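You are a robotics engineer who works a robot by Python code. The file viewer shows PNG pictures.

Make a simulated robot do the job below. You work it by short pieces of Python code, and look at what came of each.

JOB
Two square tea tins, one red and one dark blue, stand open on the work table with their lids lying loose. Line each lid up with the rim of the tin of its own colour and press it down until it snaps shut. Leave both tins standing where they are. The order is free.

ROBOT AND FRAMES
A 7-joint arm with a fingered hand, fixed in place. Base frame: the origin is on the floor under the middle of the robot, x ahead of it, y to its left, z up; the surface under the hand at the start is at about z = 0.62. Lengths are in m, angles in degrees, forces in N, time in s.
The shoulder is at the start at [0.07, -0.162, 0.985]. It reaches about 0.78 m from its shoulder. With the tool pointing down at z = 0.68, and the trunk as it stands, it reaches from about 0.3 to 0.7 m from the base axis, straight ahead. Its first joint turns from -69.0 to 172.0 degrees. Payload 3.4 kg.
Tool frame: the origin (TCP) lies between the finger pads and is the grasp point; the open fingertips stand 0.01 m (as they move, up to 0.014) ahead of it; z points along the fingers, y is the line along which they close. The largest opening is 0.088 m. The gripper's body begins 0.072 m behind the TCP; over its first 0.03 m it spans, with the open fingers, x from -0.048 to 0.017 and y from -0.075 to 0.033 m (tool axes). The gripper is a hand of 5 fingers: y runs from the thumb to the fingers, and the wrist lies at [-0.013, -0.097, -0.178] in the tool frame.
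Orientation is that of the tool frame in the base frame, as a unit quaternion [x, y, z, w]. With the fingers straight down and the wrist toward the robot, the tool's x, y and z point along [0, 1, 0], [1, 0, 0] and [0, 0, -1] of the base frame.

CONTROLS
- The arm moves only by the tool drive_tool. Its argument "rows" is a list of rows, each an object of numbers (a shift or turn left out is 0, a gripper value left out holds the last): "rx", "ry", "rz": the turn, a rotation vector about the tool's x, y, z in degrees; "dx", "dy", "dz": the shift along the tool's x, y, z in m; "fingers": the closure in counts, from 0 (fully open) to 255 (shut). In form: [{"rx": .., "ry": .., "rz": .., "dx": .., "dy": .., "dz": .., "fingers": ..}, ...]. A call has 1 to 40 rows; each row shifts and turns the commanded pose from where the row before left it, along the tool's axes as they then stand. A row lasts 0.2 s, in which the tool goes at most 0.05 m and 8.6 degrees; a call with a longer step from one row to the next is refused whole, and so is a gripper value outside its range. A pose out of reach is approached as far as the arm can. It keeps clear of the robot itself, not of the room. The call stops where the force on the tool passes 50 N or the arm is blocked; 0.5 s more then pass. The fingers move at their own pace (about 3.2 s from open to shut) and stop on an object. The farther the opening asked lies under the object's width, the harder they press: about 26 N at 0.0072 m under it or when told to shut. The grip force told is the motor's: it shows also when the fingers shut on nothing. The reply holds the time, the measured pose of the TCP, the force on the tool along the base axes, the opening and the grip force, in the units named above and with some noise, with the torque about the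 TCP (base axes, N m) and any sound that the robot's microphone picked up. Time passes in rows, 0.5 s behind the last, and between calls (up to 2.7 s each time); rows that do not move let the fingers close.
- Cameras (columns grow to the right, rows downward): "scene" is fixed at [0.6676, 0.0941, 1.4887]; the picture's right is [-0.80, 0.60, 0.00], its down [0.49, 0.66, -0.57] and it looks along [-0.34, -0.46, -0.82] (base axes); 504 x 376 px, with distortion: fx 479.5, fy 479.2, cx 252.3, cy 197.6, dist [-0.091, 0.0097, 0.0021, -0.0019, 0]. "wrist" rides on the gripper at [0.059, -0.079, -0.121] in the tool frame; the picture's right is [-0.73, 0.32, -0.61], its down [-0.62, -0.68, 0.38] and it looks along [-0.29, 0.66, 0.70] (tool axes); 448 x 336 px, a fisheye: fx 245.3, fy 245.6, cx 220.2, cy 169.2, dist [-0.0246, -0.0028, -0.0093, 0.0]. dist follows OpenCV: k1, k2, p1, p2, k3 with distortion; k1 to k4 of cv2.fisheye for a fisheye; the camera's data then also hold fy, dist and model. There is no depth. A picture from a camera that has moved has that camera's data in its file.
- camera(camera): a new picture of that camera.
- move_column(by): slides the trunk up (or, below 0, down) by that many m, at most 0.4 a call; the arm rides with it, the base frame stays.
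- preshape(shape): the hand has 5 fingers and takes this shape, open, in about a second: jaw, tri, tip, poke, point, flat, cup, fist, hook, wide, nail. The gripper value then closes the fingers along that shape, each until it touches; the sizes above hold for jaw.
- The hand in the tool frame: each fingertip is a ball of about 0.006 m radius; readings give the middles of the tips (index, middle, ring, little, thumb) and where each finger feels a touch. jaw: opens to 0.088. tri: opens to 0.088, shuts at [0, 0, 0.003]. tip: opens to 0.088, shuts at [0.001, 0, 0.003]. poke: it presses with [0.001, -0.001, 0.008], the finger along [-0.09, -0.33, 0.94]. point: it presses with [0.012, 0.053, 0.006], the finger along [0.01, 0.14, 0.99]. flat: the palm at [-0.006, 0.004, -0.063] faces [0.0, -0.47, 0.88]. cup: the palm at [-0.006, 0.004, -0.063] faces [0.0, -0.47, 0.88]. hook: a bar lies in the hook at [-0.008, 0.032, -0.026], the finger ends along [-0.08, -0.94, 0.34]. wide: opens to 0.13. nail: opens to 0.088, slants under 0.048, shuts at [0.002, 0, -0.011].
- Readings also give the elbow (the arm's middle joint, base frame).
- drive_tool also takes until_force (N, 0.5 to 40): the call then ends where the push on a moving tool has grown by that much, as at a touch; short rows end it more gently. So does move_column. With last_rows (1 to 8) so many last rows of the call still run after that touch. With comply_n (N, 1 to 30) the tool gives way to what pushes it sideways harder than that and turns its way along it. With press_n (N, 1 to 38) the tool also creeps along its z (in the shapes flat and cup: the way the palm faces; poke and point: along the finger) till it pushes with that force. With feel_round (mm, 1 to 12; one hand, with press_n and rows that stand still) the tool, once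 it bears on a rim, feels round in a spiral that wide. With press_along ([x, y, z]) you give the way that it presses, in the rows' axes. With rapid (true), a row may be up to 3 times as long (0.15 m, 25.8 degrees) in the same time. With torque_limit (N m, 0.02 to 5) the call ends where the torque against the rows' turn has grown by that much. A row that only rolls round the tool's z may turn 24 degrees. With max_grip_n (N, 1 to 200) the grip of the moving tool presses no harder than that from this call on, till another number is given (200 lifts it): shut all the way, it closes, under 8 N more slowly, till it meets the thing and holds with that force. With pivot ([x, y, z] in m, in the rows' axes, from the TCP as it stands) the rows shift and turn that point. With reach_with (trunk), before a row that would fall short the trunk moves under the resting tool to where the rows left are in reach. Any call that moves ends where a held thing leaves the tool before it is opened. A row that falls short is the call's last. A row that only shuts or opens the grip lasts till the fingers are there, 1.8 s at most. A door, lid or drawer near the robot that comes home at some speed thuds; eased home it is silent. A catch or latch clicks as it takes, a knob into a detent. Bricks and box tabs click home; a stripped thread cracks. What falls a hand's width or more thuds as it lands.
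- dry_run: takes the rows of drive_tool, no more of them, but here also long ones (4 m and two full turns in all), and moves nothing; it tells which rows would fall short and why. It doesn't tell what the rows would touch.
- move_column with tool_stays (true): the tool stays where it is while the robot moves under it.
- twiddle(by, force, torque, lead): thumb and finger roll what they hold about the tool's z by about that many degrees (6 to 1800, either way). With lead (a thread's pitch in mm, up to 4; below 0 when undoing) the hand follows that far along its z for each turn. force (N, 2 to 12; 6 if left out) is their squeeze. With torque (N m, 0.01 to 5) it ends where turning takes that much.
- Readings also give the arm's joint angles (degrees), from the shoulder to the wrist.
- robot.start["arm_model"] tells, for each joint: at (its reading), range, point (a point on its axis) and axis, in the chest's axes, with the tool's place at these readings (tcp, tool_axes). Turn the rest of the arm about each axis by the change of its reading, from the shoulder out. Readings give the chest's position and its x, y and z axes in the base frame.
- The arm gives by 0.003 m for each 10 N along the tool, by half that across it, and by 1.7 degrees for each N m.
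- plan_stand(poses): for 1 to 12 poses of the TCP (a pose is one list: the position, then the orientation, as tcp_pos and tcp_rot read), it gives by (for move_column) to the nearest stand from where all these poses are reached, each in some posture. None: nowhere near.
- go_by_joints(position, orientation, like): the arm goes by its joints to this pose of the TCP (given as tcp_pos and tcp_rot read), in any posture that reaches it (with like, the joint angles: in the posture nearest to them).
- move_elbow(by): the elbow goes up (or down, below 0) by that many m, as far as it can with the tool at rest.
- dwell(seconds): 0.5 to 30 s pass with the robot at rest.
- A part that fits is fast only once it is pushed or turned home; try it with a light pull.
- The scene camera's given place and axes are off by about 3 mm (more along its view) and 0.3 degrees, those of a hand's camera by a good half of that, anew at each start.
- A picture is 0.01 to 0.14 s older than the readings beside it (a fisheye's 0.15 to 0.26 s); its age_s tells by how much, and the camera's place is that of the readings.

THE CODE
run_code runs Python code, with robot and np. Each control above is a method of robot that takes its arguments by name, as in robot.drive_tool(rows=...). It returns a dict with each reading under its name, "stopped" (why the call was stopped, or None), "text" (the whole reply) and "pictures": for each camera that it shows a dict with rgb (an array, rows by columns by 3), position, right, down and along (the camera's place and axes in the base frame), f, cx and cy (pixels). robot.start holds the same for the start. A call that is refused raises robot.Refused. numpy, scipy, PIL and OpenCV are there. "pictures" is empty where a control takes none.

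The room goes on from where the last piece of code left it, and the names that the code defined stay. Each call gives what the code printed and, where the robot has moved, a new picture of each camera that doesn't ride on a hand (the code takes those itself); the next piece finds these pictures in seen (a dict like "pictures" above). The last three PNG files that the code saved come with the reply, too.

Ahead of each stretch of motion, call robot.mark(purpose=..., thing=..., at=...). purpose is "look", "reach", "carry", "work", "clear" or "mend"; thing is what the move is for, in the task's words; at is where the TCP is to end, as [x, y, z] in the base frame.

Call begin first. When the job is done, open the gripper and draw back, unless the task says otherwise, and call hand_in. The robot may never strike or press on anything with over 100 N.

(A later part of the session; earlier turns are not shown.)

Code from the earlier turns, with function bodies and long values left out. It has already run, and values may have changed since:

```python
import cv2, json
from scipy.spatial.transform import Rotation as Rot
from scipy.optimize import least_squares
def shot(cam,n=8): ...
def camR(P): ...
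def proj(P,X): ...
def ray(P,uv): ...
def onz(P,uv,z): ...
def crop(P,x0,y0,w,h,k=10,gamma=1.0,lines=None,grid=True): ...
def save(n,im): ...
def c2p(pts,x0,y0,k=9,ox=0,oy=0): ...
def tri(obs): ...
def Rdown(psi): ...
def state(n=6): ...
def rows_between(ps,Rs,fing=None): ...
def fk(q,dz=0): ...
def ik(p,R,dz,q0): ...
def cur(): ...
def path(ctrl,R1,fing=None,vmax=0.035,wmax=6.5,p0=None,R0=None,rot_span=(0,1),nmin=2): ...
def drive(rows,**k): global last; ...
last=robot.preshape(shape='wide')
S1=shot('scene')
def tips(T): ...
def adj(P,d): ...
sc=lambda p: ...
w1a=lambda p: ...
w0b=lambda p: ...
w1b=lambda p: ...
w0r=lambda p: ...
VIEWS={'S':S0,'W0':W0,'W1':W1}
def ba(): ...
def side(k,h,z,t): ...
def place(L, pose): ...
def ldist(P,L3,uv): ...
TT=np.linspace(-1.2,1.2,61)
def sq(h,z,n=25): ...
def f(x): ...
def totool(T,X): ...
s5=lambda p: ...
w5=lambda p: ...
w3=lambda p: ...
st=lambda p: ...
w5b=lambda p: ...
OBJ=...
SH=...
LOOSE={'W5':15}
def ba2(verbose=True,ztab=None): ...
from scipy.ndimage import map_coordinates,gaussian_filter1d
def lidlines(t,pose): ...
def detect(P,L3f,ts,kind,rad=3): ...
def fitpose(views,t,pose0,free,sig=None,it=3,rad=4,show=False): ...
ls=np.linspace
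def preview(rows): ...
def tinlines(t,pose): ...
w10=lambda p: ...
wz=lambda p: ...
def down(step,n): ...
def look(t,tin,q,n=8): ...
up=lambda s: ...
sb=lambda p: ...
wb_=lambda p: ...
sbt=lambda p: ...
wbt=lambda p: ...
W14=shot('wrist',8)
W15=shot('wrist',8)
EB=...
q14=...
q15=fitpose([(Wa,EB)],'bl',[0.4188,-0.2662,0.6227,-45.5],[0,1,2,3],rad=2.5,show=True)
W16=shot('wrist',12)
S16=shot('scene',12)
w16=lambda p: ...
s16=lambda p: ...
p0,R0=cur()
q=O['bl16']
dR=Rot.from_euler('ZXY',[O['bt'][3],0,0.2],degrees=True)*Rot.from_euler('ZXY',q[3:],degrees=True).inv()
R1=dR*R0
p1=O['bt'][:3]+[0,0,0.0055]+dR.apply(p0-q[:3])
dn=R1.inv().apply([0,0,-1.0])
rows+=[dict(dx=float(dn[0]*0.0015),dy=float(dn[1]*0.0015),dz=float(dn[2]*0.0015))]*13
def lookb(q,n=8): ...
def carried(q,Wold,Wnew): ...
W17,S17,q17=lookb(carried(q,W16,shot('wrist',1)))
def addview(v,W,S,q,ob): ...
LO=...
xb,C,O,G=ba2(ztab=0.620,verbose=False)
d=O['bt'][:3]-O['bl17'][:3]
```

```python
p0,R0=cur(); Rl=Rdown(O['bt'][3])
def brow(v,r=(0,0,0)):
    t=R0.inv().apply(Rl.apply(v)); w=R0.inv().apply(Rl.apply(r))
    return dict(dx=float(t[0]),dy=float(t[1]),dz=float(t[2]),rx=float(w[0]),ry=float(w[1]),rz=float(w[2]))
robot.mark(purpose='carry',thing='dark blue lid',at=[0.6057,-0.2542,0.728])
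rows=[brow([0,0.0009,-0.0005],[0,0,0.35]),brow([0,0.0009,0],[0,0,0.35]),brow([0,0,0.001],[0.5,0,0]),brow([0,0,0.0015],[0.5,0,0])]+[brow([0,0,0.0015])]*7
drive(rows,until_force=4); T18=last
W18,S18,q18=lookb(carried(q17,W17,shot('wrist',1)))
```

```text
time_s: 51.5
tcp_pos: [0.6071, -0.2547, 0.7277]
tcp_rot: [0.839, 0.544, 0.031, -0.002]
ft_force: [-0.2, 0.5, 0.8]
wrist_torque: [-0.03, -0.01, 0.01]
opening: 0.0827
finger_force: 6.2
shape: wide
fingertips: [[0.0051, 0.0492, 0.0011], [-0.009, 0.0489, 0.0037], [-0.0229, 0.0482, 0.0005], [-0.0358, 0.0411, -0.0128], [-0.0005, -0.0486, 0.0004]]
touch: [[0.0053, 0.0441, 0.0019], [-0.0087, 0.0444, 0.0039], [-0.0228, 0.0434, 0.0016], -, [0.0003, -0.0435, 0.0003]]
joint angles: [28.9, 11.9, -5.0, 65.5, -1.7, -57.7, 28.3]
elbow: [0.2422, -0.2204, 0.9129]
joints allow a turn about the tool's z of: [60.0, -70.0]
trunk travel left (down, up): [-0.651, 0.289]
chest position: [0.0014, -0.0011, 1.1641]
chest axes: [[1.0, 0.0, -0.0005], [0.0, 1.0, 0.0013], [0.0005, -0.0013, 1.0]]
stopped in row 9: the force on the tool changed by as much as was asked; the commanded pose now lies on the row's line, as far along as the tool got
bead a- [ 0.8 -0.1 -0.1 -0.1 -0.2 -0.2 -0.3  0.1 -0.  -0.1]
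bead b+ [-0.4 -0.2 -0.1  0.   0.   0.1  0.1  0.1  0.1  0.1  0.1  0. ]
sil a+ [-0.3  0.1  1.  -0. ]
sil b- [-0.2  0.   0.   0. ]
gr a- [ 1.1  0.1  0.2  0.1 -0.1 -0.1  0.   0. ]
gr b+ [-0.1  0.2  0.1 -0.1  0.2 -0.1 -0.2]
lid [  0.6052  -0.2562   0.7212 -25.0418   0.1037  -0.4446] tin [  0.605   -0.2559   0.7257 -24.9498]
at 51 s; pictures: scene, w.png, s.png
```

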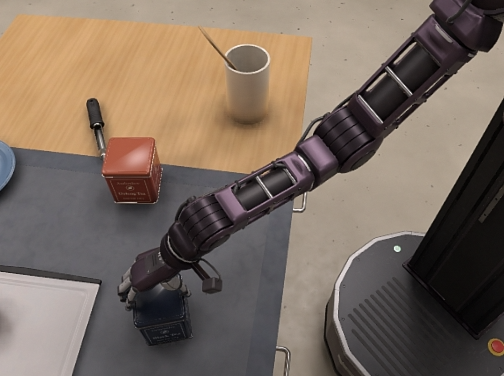

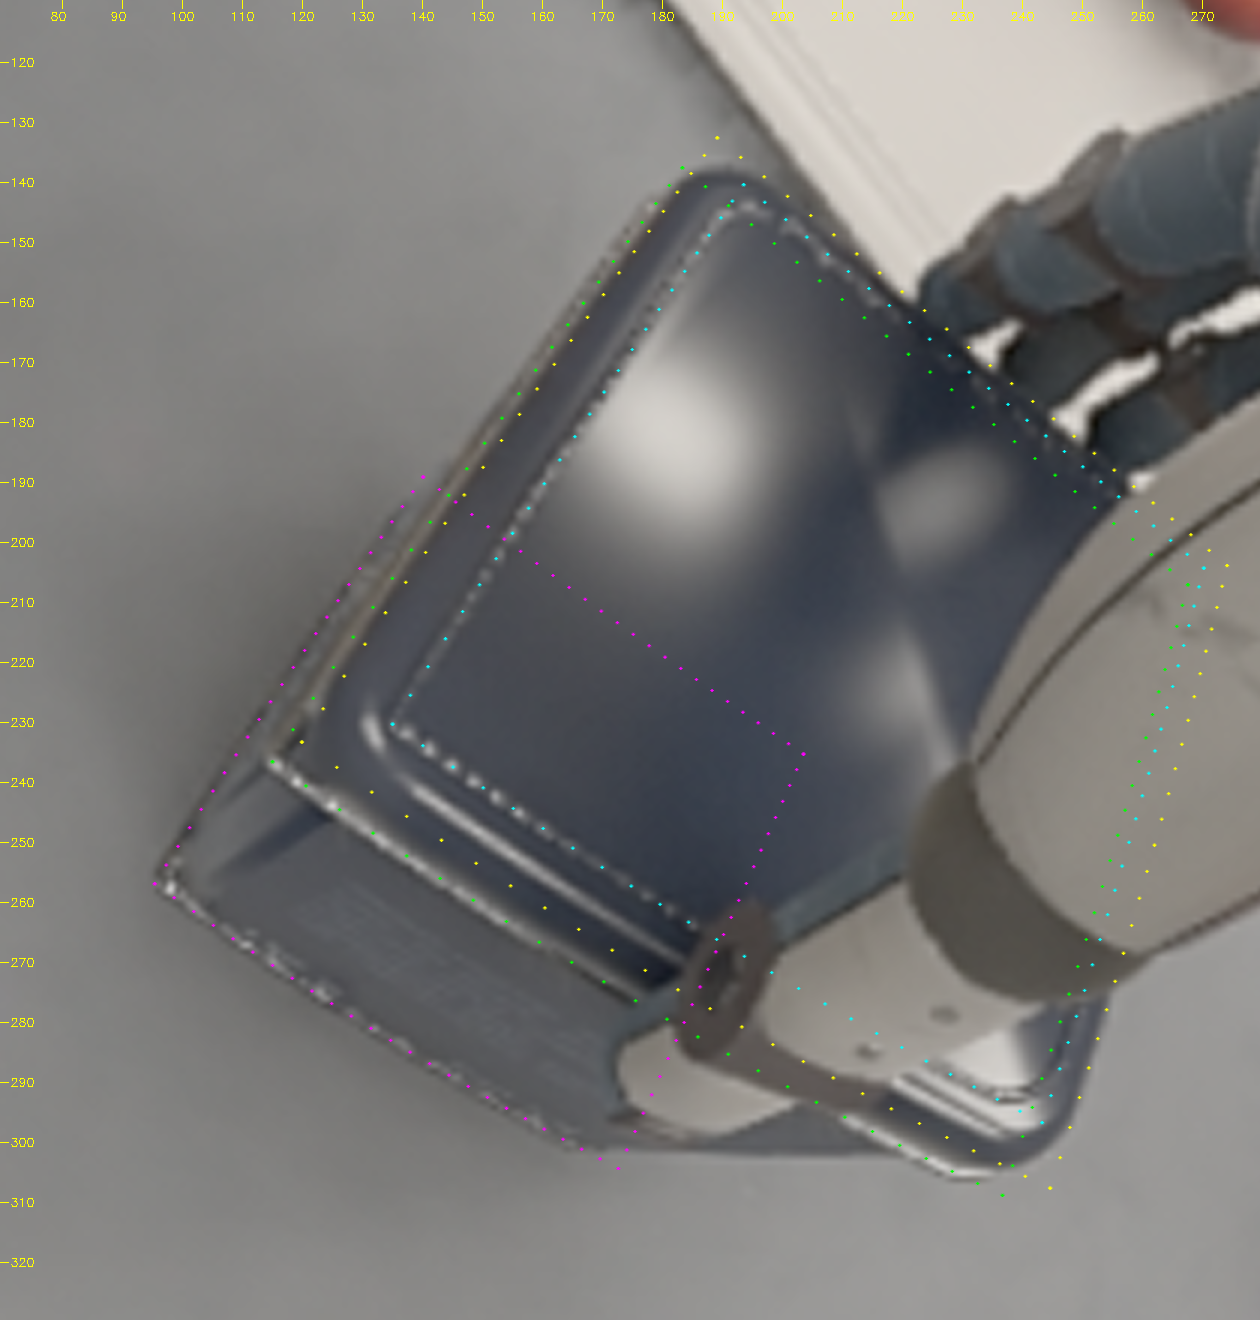

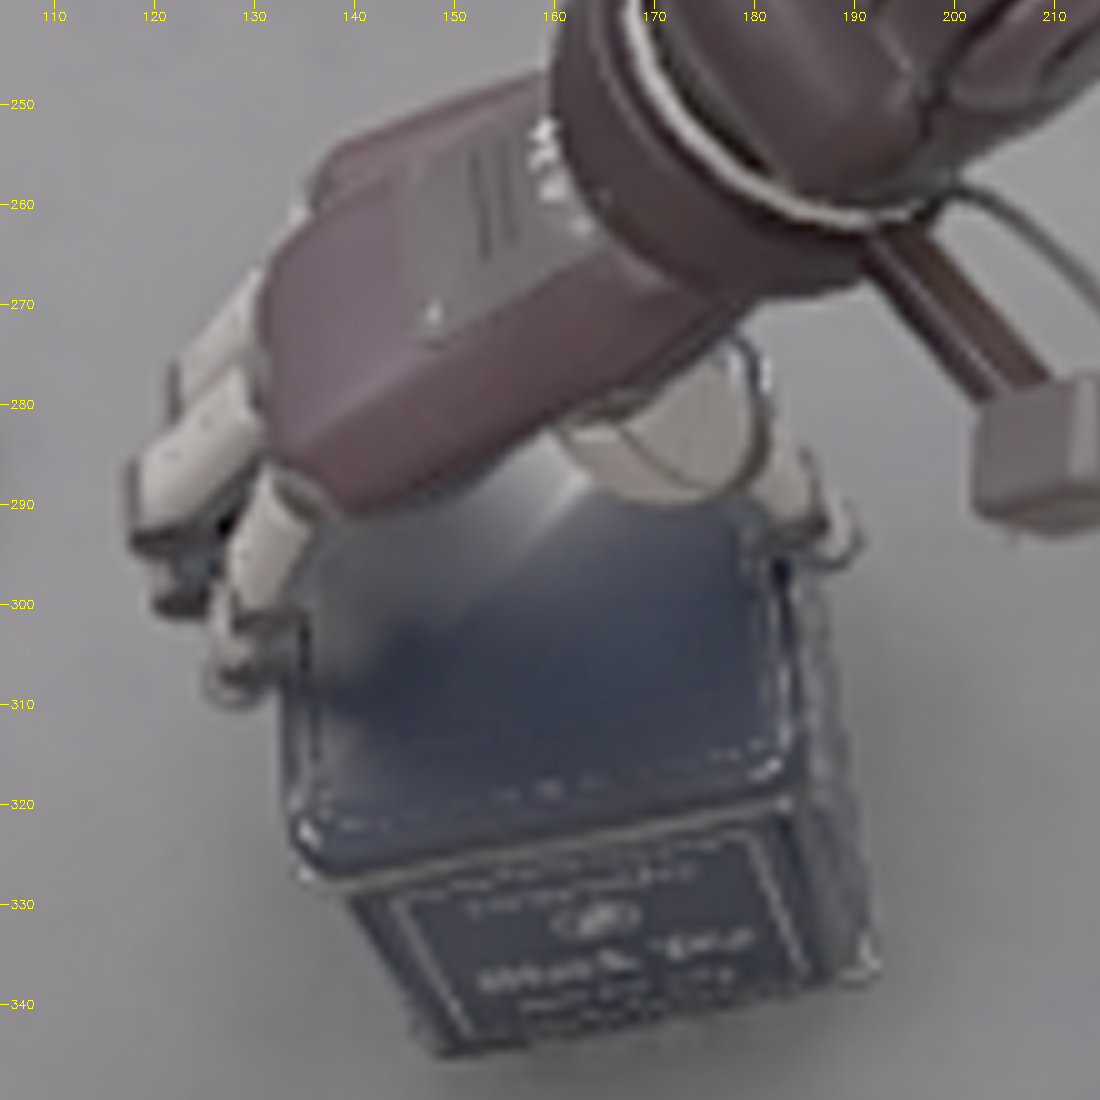

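```python
p0,R0=cur()
robot.mark(purpose='work',thing='dark blue lid',at=[p0[0],p0[1],0.725])
drive(down(0.002,9),until_force=28,max_grip_n=18); T19=last
W19,S19,q19=lookb(q18-[0,0,0.0017,0,0,0])
```

```text
time_s: 53.6
tcp_pos: [0.6074, -0.2544, 0.7247]
tcp_rot: [0.839, 0.543, 0.033, 0.001]
ft_force: [-3.6, 0.0, 26.8]
wrist_torque: [0.07, 0.2, -0.05]
opening: 0.0845
finger_force: 17.8
shape: wide
fingertips: [[0.0053, 0.0476, 0.003], [-0.0088, 0.048, 0.003], [-0.023, 0.0485, 0.0001], [-0.0358, 0.0411, -0.0128], [-0.0002, -0.0487, 0.0021]]
touch: [[0.0054, 0.0436, 0.0008], [-0.0095, 0.0447, 0.0033], [-0.0227, 0.0442, 0.001], -, [0.0, -0.0437, -0.0027]]
joint angles: [29.9, 13.7, -8.9, 62.7, -0.2, -55.5, 31.6]
elbow: [0.2458, -0.2331, 0.9164]
joints allow a turn about the tool's z of: [50.0, -60.0]
trunk travel left (down, up): [-0.651, 0.289]
chest position: [-0.0042, 0.0002, 1.1644]
chest axes: [[1.0, 0.0, 0.0036], [0.0, 1.0, -0.0002], [-0.0036, 0.0002, 1.0]]
heard: snap
bead a- [ 0.2 -0.1 -0.1 -0.2 -0.1 -0.1 -0.2  0.  -0.1 -0.1]
bead b+ [-0.8 -0.1  0.1 -0.  -0.1 -0.   0.1  0.3  0.3  0.3  0.2 -0.1]
sil a+ [-0.2 -0.1  0.   0.6  0. ]
sil b- [-0.2 -0.   0.   0. ]
gr a- [ 1.   0.3  0.2 -0.  -0.   0.  -0.1  0. ]
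gr b+ [ 0.1  0.1  0.1 -0.   0.1 -0.4 -0.4]
lid [  0.606   -0.255    0.7192 -24.8888   0.1361  -0.5409] tin [  0.605   -0.2559   0.7257 -24.9498]
at 54 s; pictures: scene, w.png, s.png
```

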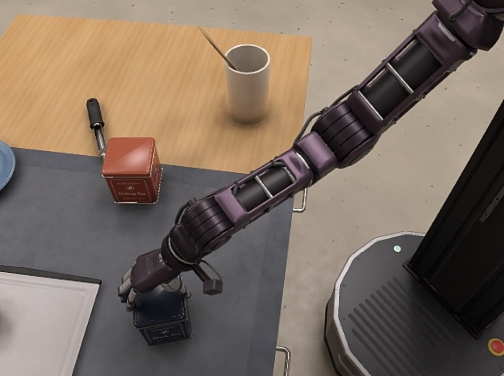

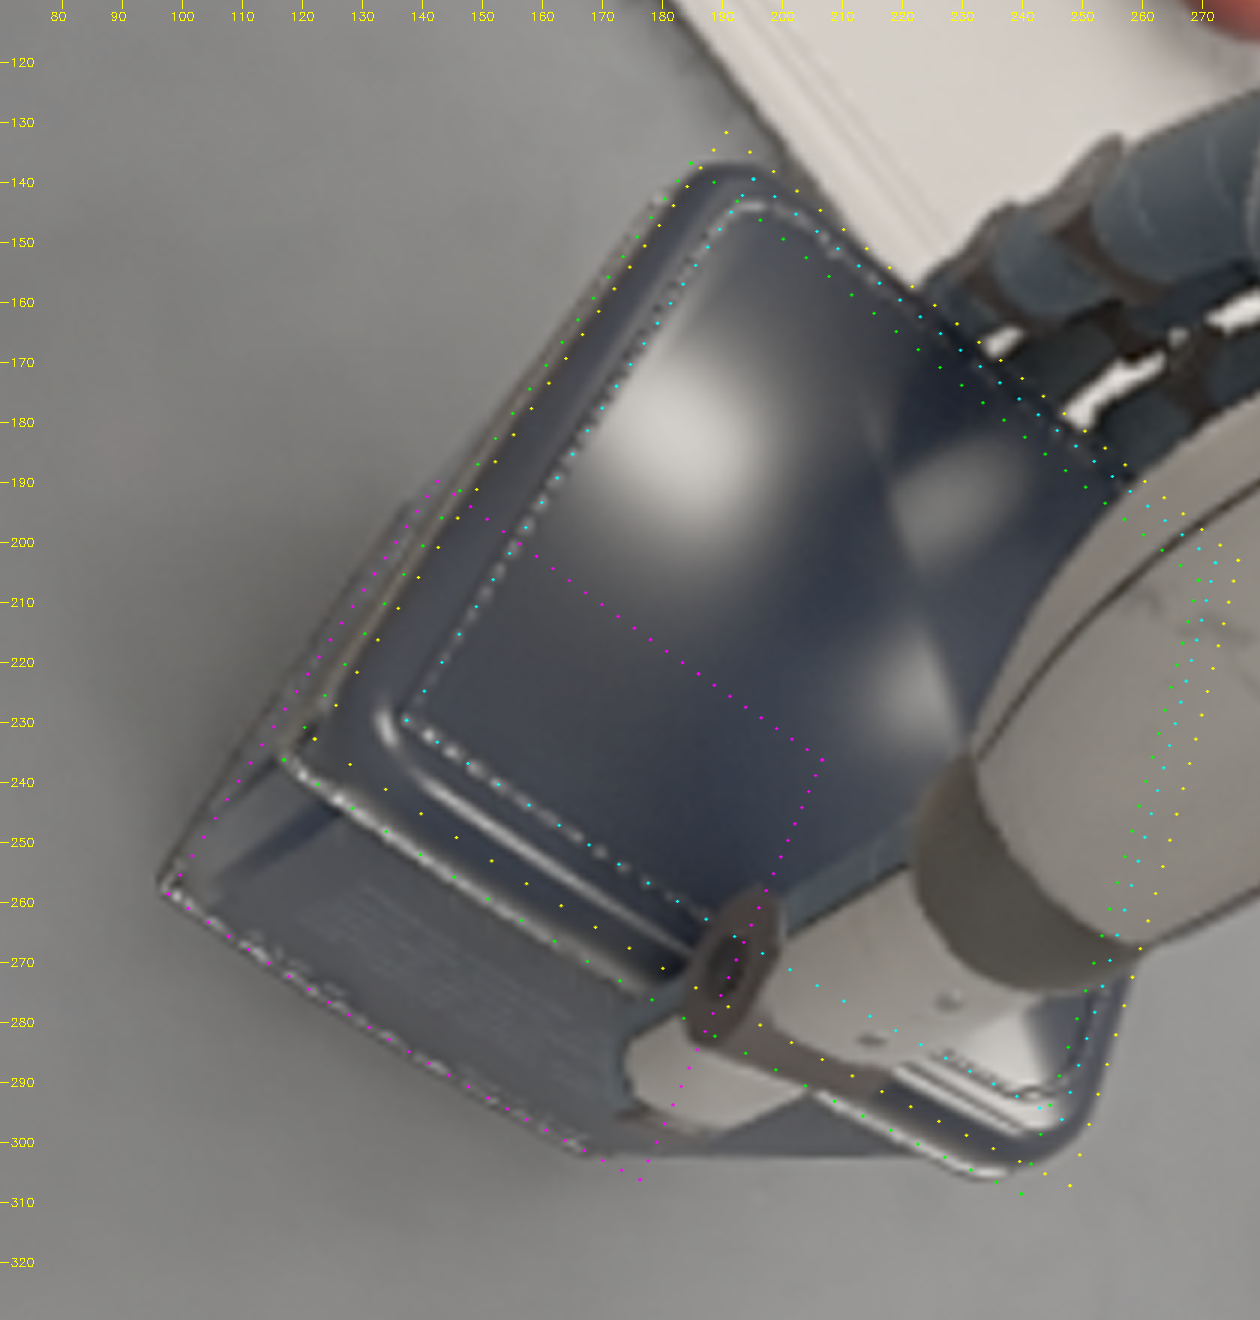

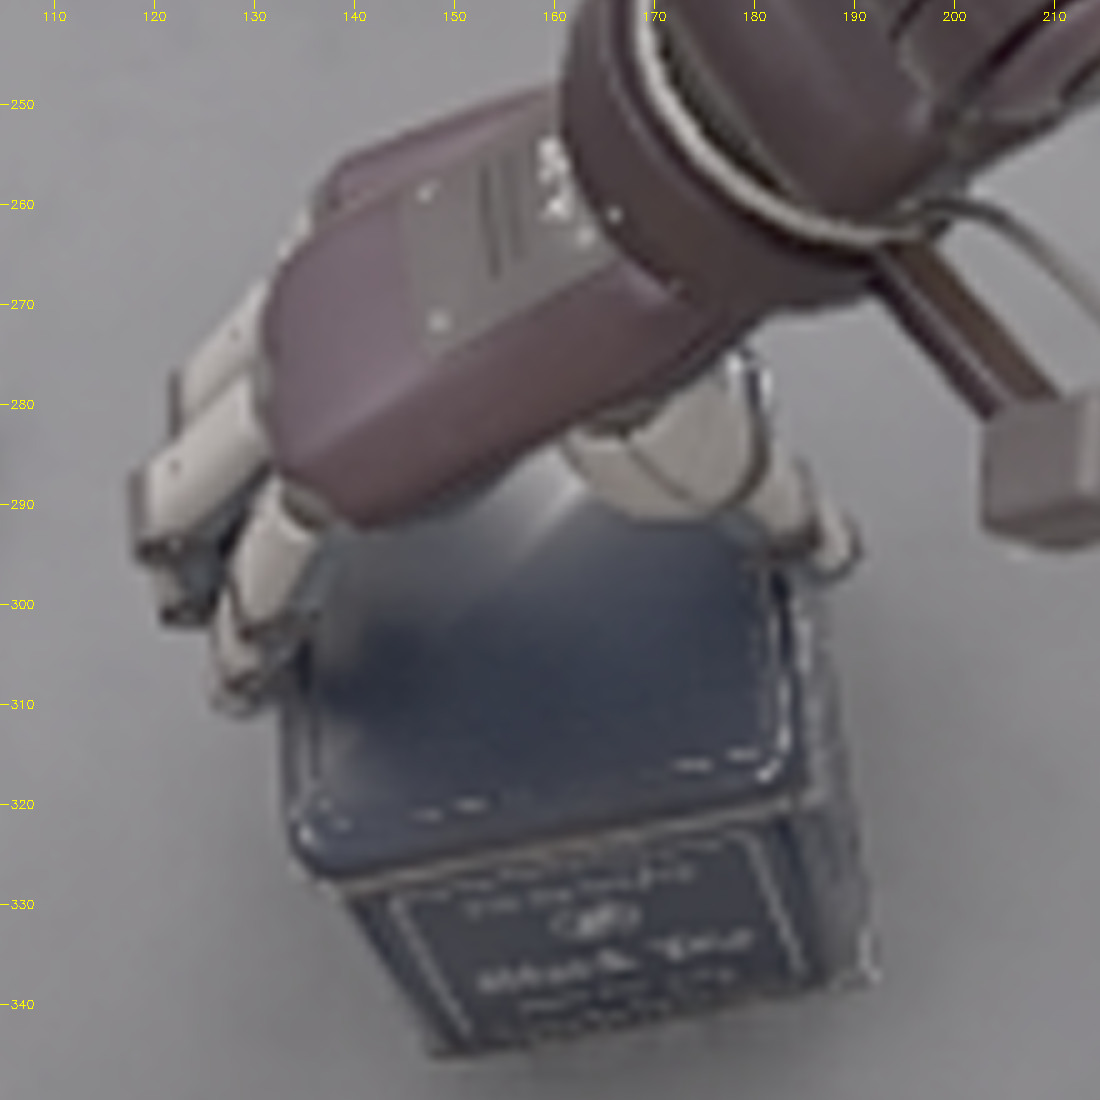

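```python
robot.mark(purpose='work',thing='dark blue lid',at=[0.607,-0.2547,0.728])
v=Rot.from_quat(T18['tcp_rot']).inv().apply([0,0,1.0])
drive([up(s) for s in (0.005,0.006,0.005,0.0025,0.0015)]+[dict(),dict(),dict()],max_grip_n=9)
W20,S20,q20=lookb(carried(q19,W19,shot('wrist',1)))
save('a.png',np.hstack([crop(S,122,292,75,60,8,0.5) for S in (S18,S19,S20)]))
```

```text
time_s: 55.2
tcp_pos: [0.6059, -0.2543, 0.7301]
tcp_rot: [0.839, 0.543, 0.028, -0.002]
ft_force: [-0.4, -0.6, -0.6]
mean force: [-0.09, -0.6, -0.32]
wrist_torque: [-0.04, -0.08, -0.04]
opening: 0.0816
finger_force: 9.0
shape: wide
fingertips: [[0.0047, 0.0463, 0.0025], [-0.0098, 0.0475, 0.0033], [-0.023, 0.0485, 0.0001], [-0.0358, 0.0411, -0.0128], [-0.0002, -0.0487, 0.0021]]
touch: [[0.0048, 0.0431, 0.0036], [-0.0092, 0.0431, 0.0052], -, -, [0.0005, -0.0447, 0.0022]]
joint angles: [29.2, 14.0, -8.8, 66.0, -0.1, -58.4, 31.4]
elbow: [0.2389, -0.2347, 0.9155]
joints allow a turn about the tool's z of: [60.0, -70.0]
trunk travel left (down, up): [-0.651, 0.289]
chest position: [0.0015, -0.0024, 1.1637]
chest axes: [[1.0, -0.0001, -0.0009], [0.0001, 1.0, 0.0016], [0.0009, -0.0016, 1.0]]
bead a- [ 0.   0.  -0.1 -0.1 -0.1  0.9 -0.3  0.3  0. ]
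bead b+ [ 0.2 -0.3 -0.1 -0.2 -0.2  0.   0.   0.1  0.1  0.1 -0.  -0.3]
sil a+ [-1.3 -0.3  0.8  0.3]
gr a- [ 0.   0.5  0.7 -0.6 -0.5 -0.2 -0.1  0.1]
gr b+ [-0.1 -0.2 -0.1  0.   1.8  1.8  1.6  1.7 -0.6 -0.5]
lid [  0.6089  -0.2576   0.7181 -24.8303   0.7582  -3.8439] tin [  0.605   -0.2559   0.7257 -24.9498]
at 55 s; pictures: scene, w.png, s.png, a.png
```

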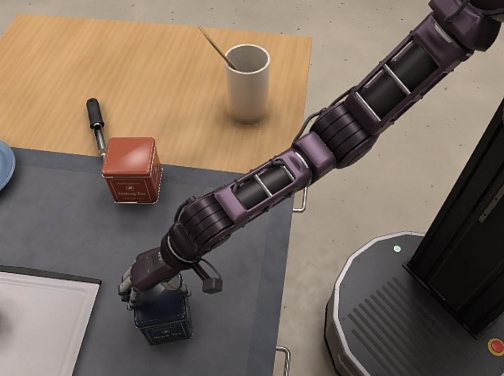

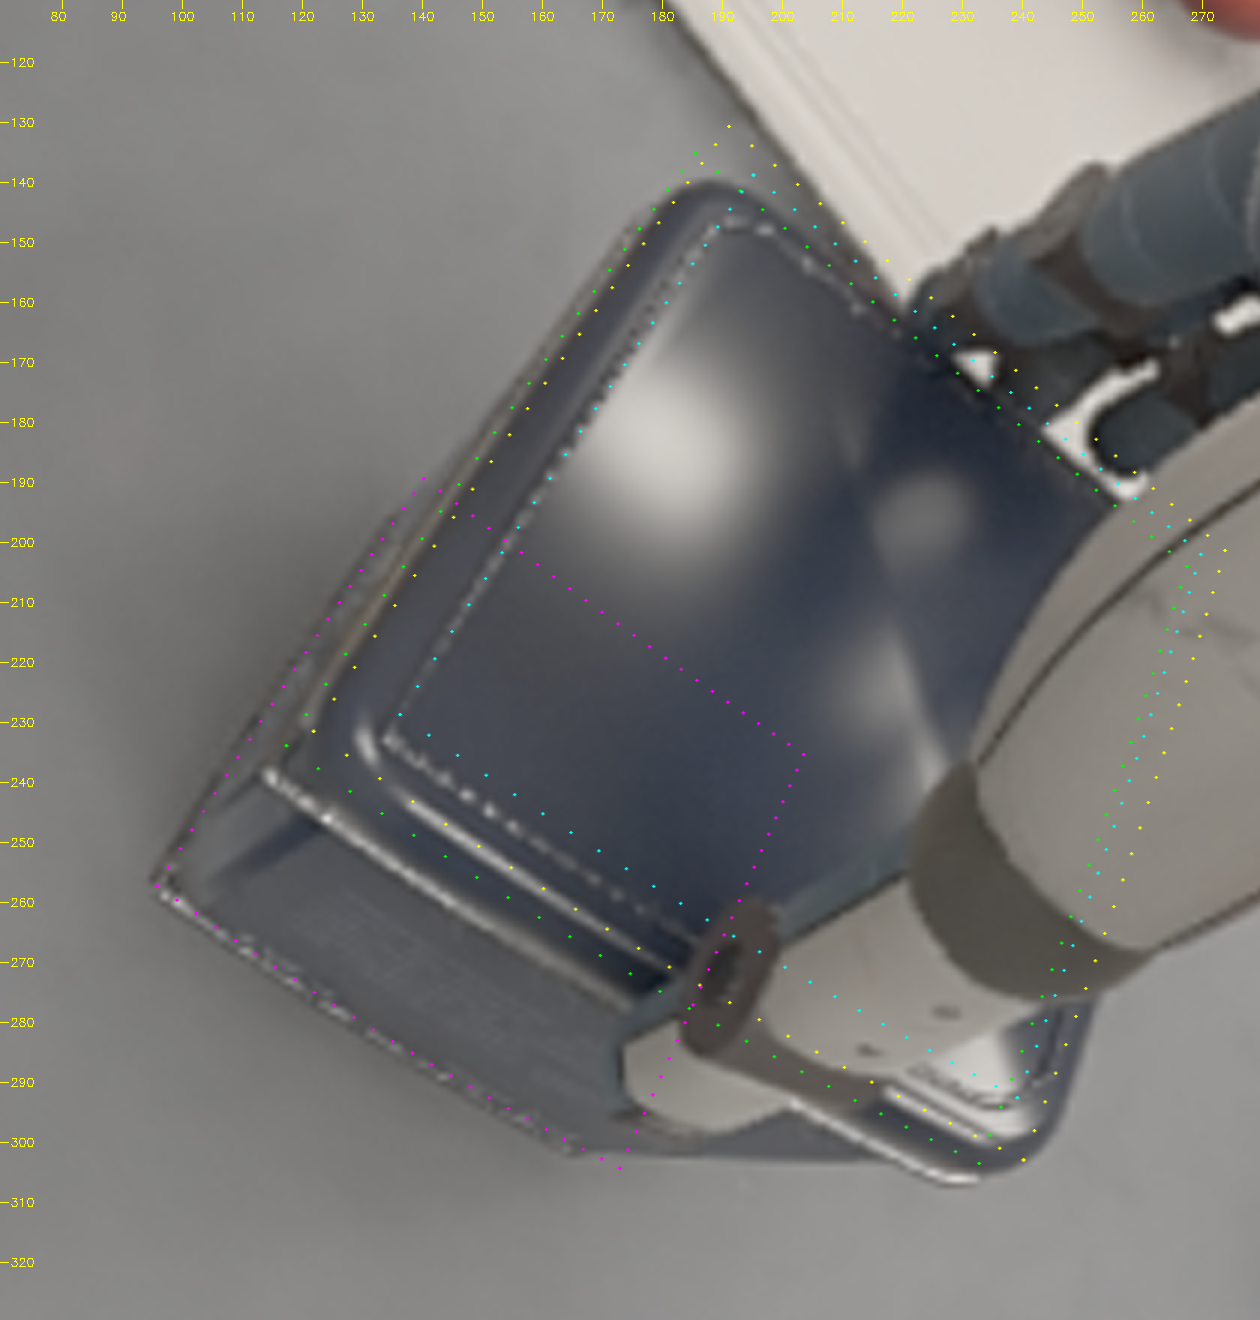

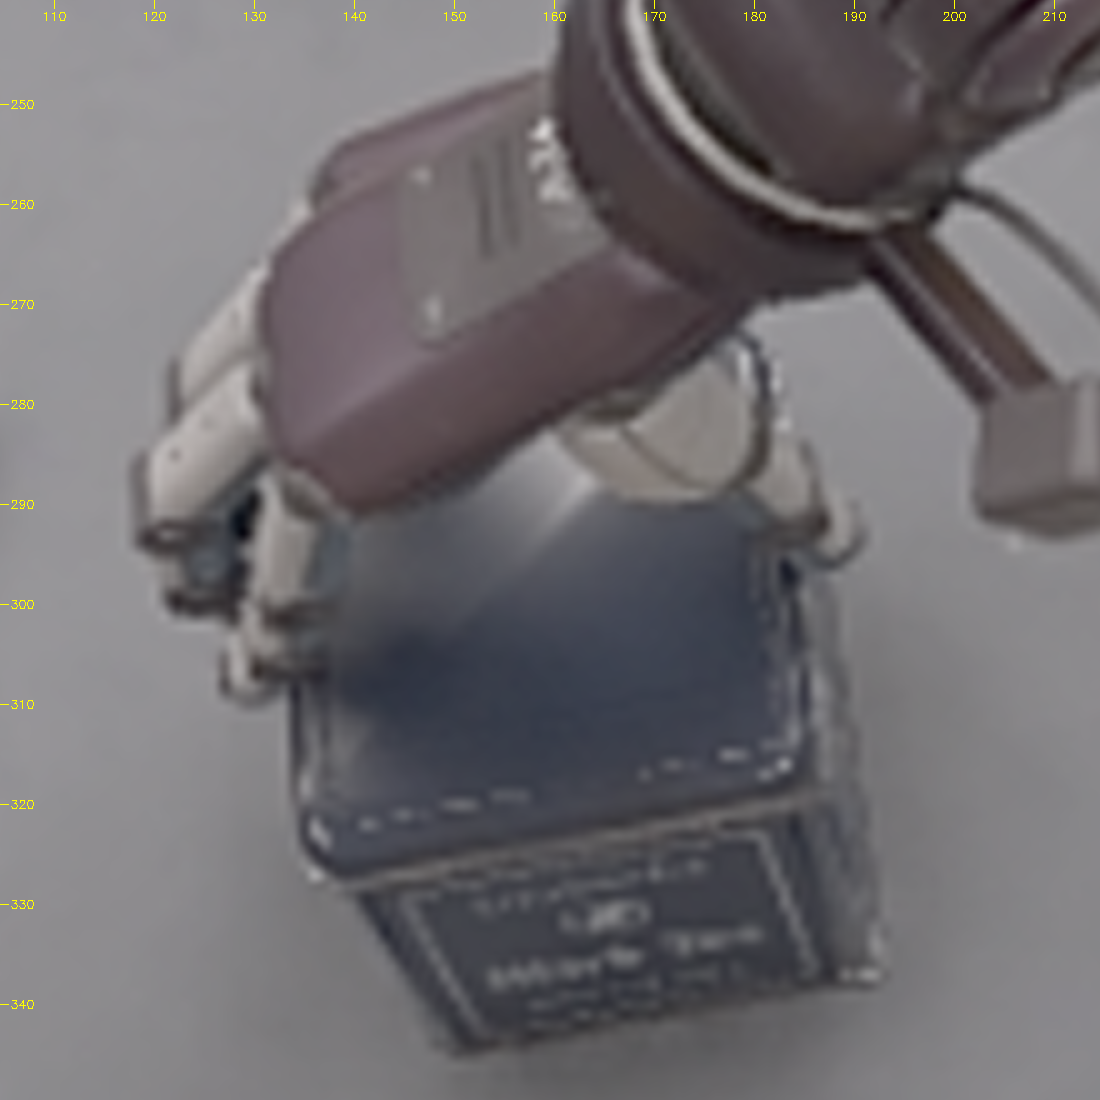

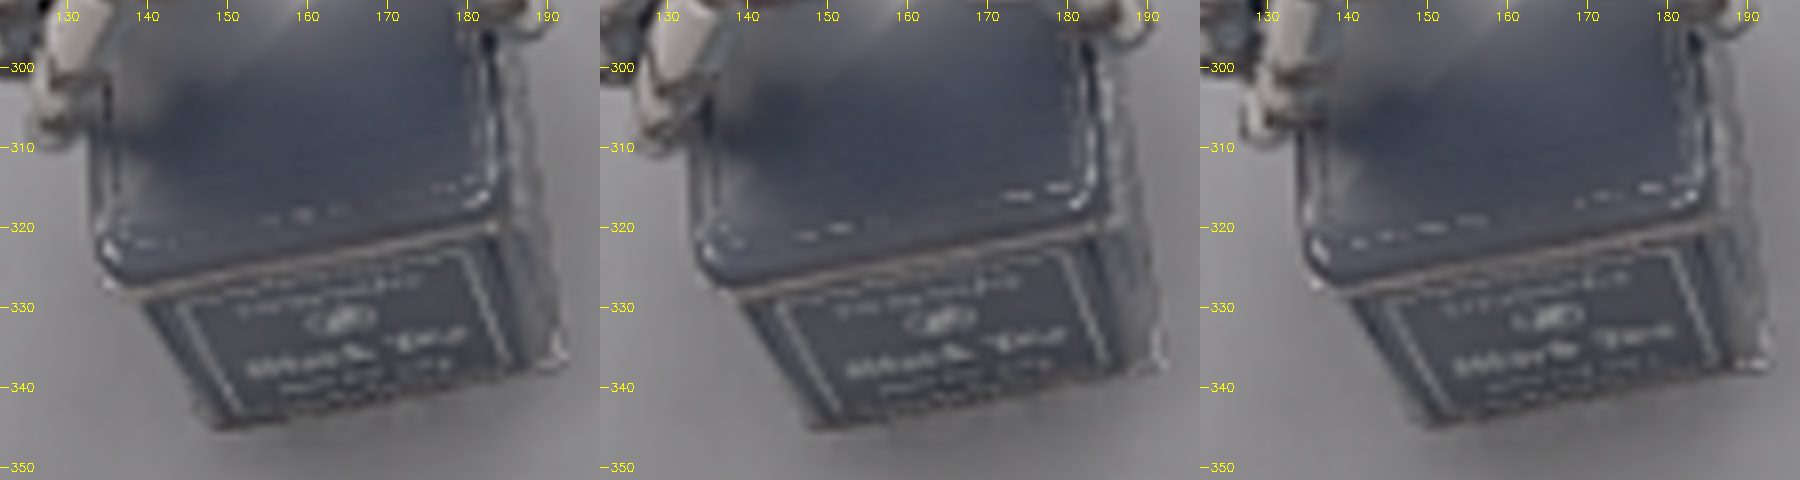

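```python
Wa=adj(W20,xb[6:12])
q20=fitpose([(Wa,EB)],'bl',[0.6035,-0.2555,0.7195,-25,0,-0.4],[0,1,2,3,4,5],it=4,rad=3,show=True); print(q20)
save('w.png',crop(Wa,70,110,210,220,6,0.55,lidlines('bl',q20)))
# lid relative to the tin's label in the scene pictures
def shift(A,B,poly):
    m=np.zeros(A['rgb'].shape[:2],np.uint8); cv2.fillPoly(m,[np.array(poly,np.int32)],1); y,x=np.nonzero(m)
    a=cv2.GaussianBlur(A['rgb'].mean(2),(0,0),0.8); b=cv2.GaussianBlur(B['rgb'].mean(2),(0,0),0.8)
    return least_squares(lambda s:map_coordinates(b,[y+s[1],x+s[0]],order=3)*s[2]+s[3]-a[y,x],[0.01,0.01,1,0],diff_step=1e-3).x[:2]
for S in (S18,S20):
    lab=shift(S19,S,[(145,331),(180,325),(186,337),(151,343)]); lid=shift(S19,S,[(132,313),(186,305),(186,321),(135,330)]); print(lab,lid,lid-lab)
print('2 mm up in px',np.diff(proj(C['S'],[[0.62,-0.22,0.719],[0.62,-0.22,0.721]]),axis=0))
```

```text
bead a- [ 0.7  0.2 -0.  -0.  -0.  -0.  -0.  -0.  -0.  -0. ]
bead b+ [-0.4 -0.2 -0.3 -0.1 -0.2 -0.2 -0.1 -0.   0.1  0.1 -0.   0.1]
sil a+ [-0.2 -0.3  1.6]
sil b- [-0.2 -0.   0.1  0.2]
gr a- [ 0.3  0.1 -0.  -0.1 -0.1 -0.1 -0.1 -0.1]
gr b+ [ 0.1  0.2  0.2  0.3  0.6 -0. ]
[  0.6049  -0.2559   0.7182 -25.2078  -0.7996   0.868 ]
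[ 0.0942 -0.0793] [ 0.1653 -0.3236] [ 0.0712 -0.2442]
[ 1.0568 -0.4394] [ 0.8995 -0.4223] [-0.1573  0.0171]
2 mm up in px [[-0.19   -0.4208]]
at 55 s; pictures: w.png
```

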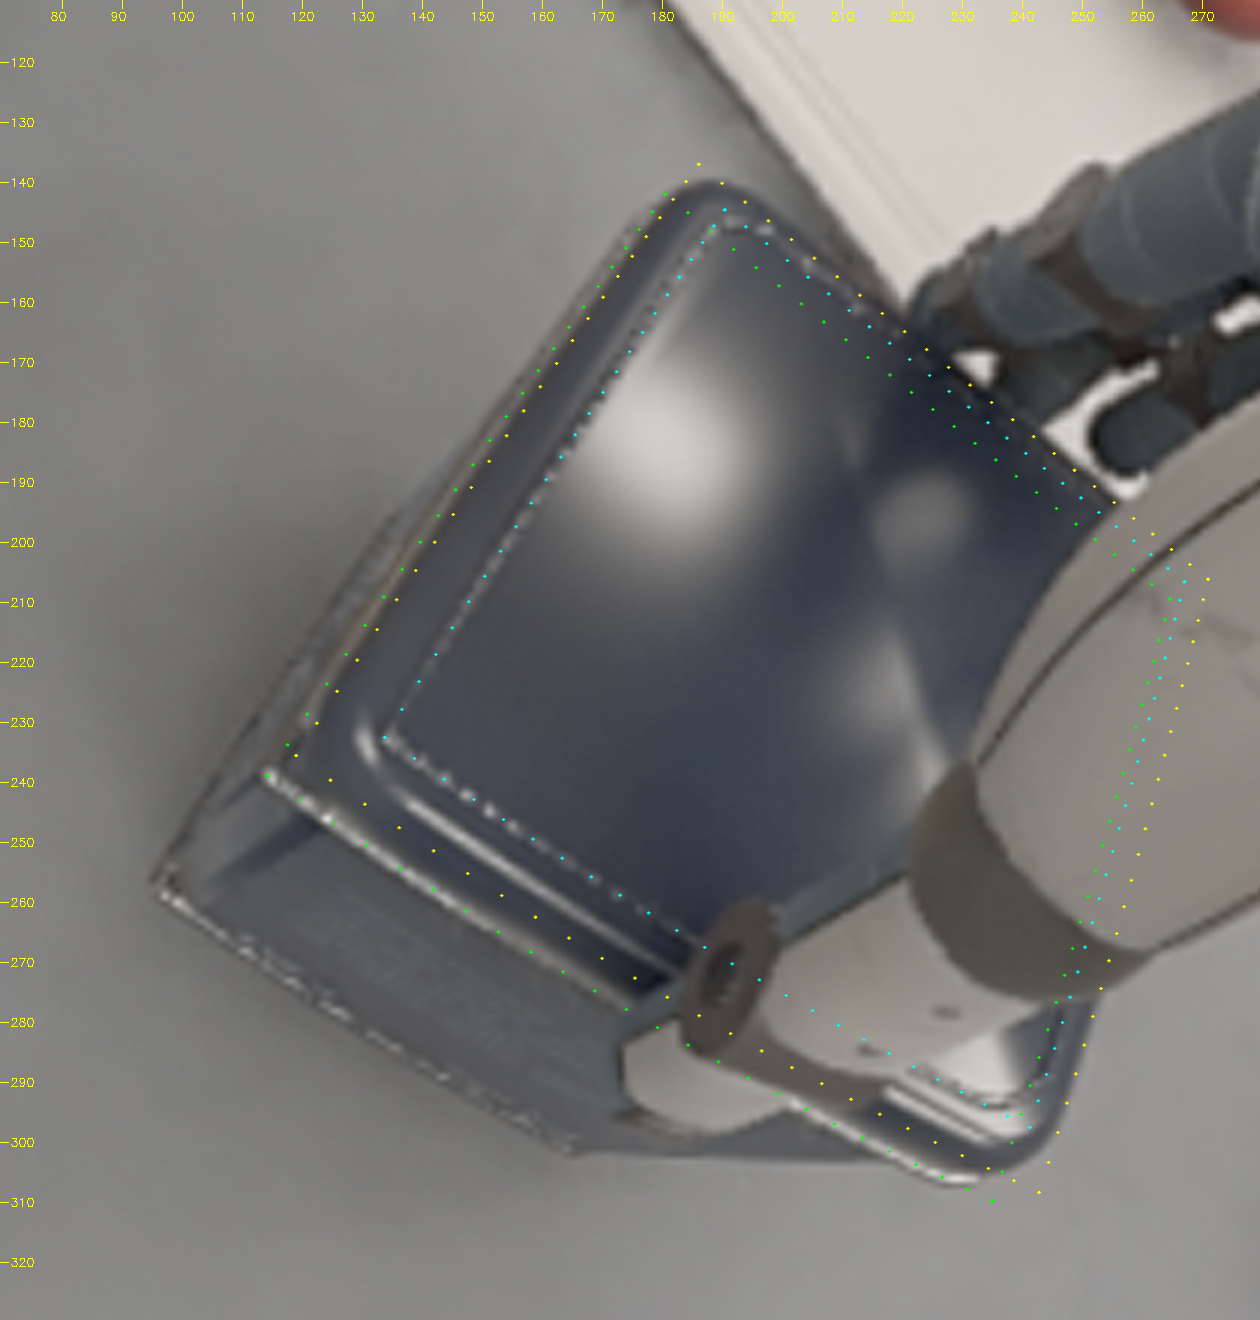

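```python
p0,R0=cur(); end=np.array([0.53,-0.27,0.84])
robot.mark(purpose='clear',thing='dark blue lid',at=list(end))
rows=[dict(fingers=50)]+path([p0+[0,0,0.07],end],Rdown(-24),fing=0,vmax=0.03)+[dict()]
dr=robot.dry_run(rows=rows)['text']; print(dr); assert 'every row' in dr
drive(rows)
S21=shot('scene',12); W21=shot('wrist',12)
save('s.png',np.hstack([crop(S21,88,125,90,90,9,0.6),crop(S21,117,262,90,90,9,0.5)]))
save('w.png',crop(W21,0,0,448,336,3,0.6,grid=False))
save('a.png',np.hstack([crop(S,0,0,330,376,2,0.8,grid=False) for S in (S1,S21)]))
lab=shift(S19,S21,[(145,331),(180,325),(186,337),(151,343)]); lid=shift(S19,S21,[(132,313),(186,305),(186,321),(135,330)]); print(lab,lid-lab)
```

```text
every row is in reach
fingertips at the last pose, as now bent (base frame): [[0.575, -0.284, 0.837], [0.57, -0.297, 0.836], [0.565, -0.31, 0.84], [0.555, -0.32, 0.853], [0.486, -0.25, 0.838]]
time_s: 59.4
tcp_pos: [0.5305, -0.2695, 0.8412]
tcp_rot: [0.838, 0.546, -0.001, -0.002]
ft_force: [0.7, 0.5, 0.2]
wrist_torque: [0.0, 0.0, -0.02]
opening: 0.1289
finger_force: 0.0
shape: wide
fingertips: [[0.005, 0.0714, -0.0112], [-0.0098, 0.0699, -0.0111], [-0.0227, 0.0715, -0.0153], [-0.0396, 0.0639, -0.033], [-0.0001, -0.0711, -0.0131]]
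joint angles: [33.7, 46.8, -38.9, 102.7, 24.8, -81.2, 59.6]
elbow: [0.2129, -0.3744, 0.9911]
joints allow a turn about the tool's z of: [0.0, -110.0]
trunk travel left (down, up): [-0.651, 0.289]
chest position: [0.0012, -0.0027, 1.1636]
chest axes: [[1.0, 0.0, -0.0006], [0.0, 1.0, 0.0019], [0.0006, -0.0019, 1.0]]
[ 1.3873 -0.2538] [-0.0989  0.2926]
at 59 s; pictures: scene, s.png, w.png, a.png
```

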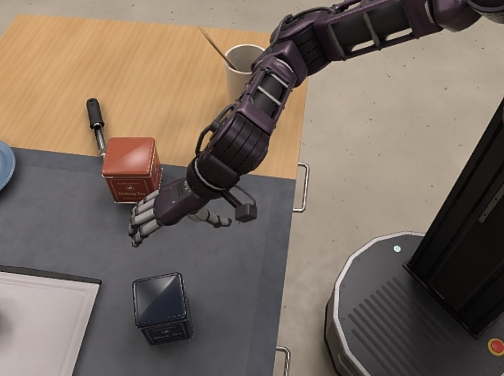

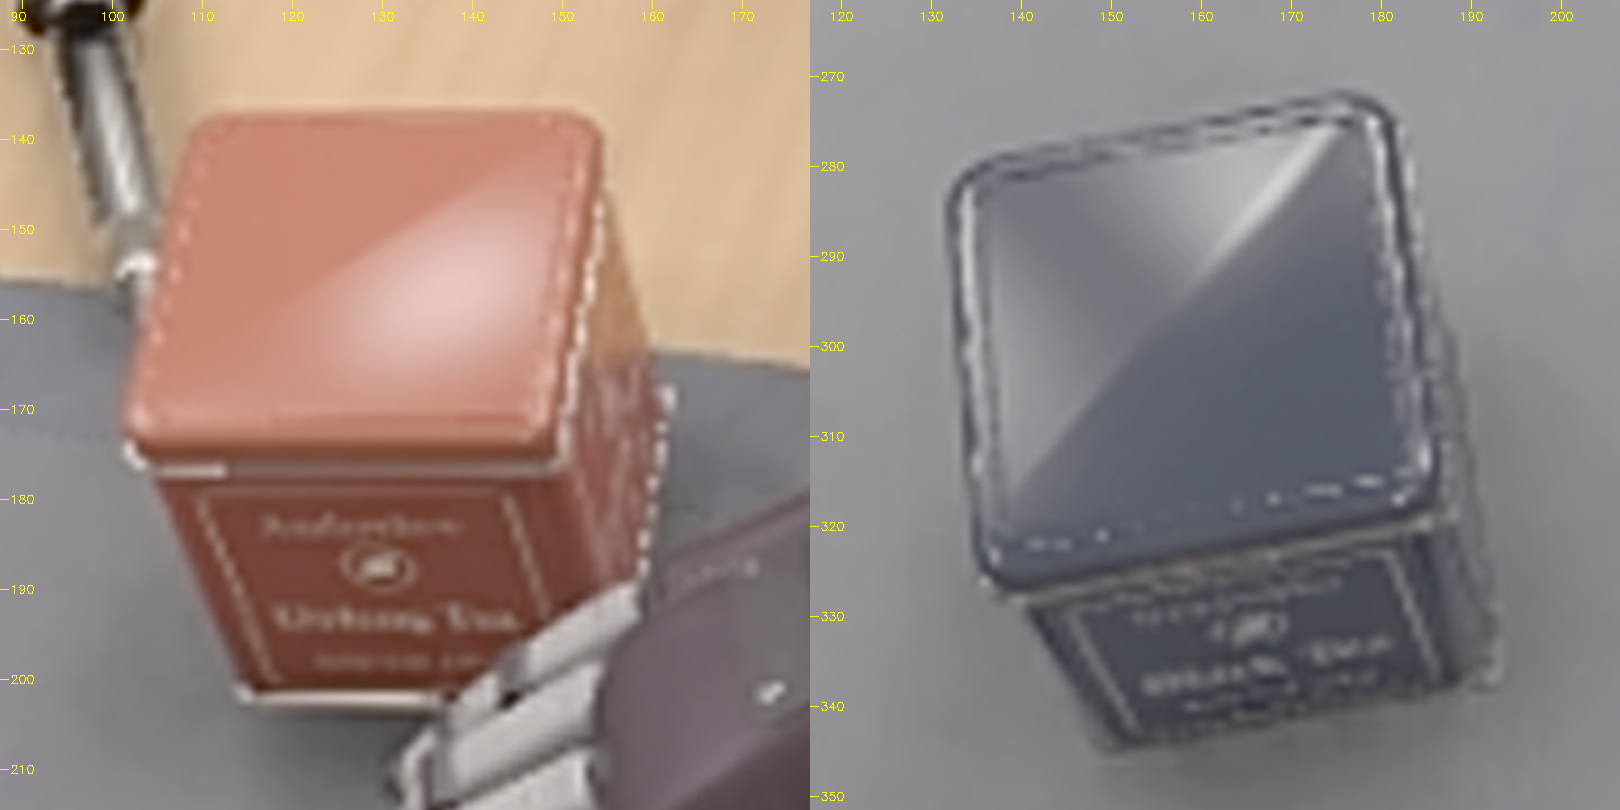

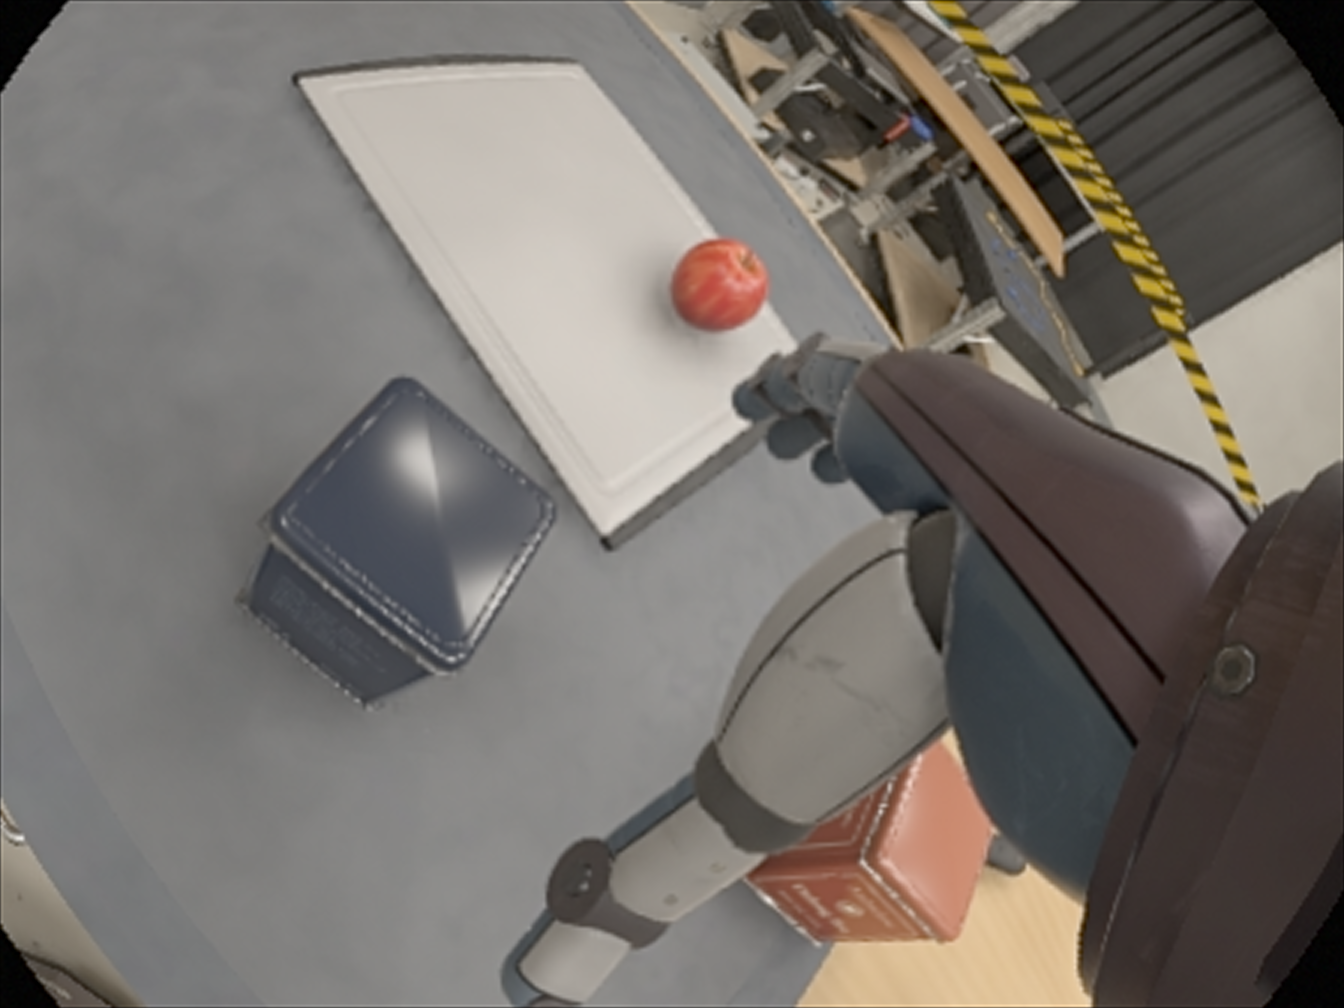

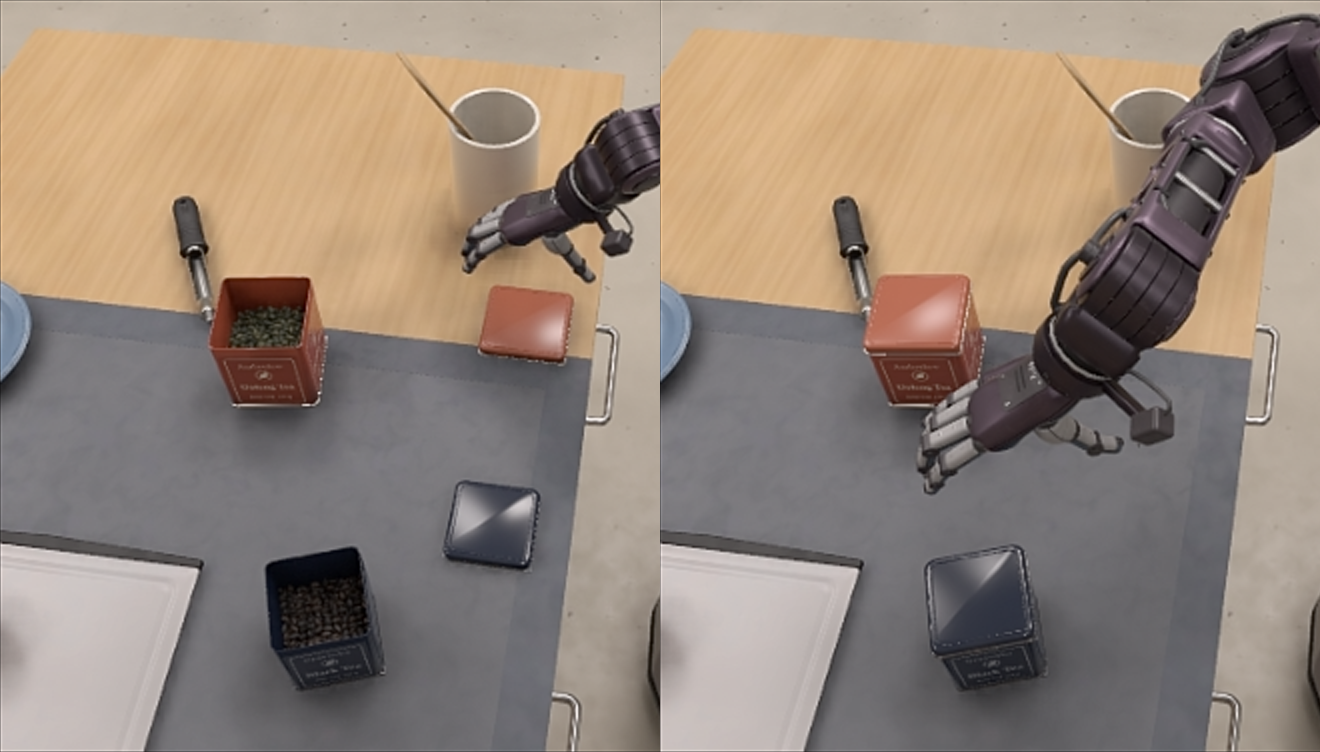

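Request:
hand_in()

```text
Handed in.
```

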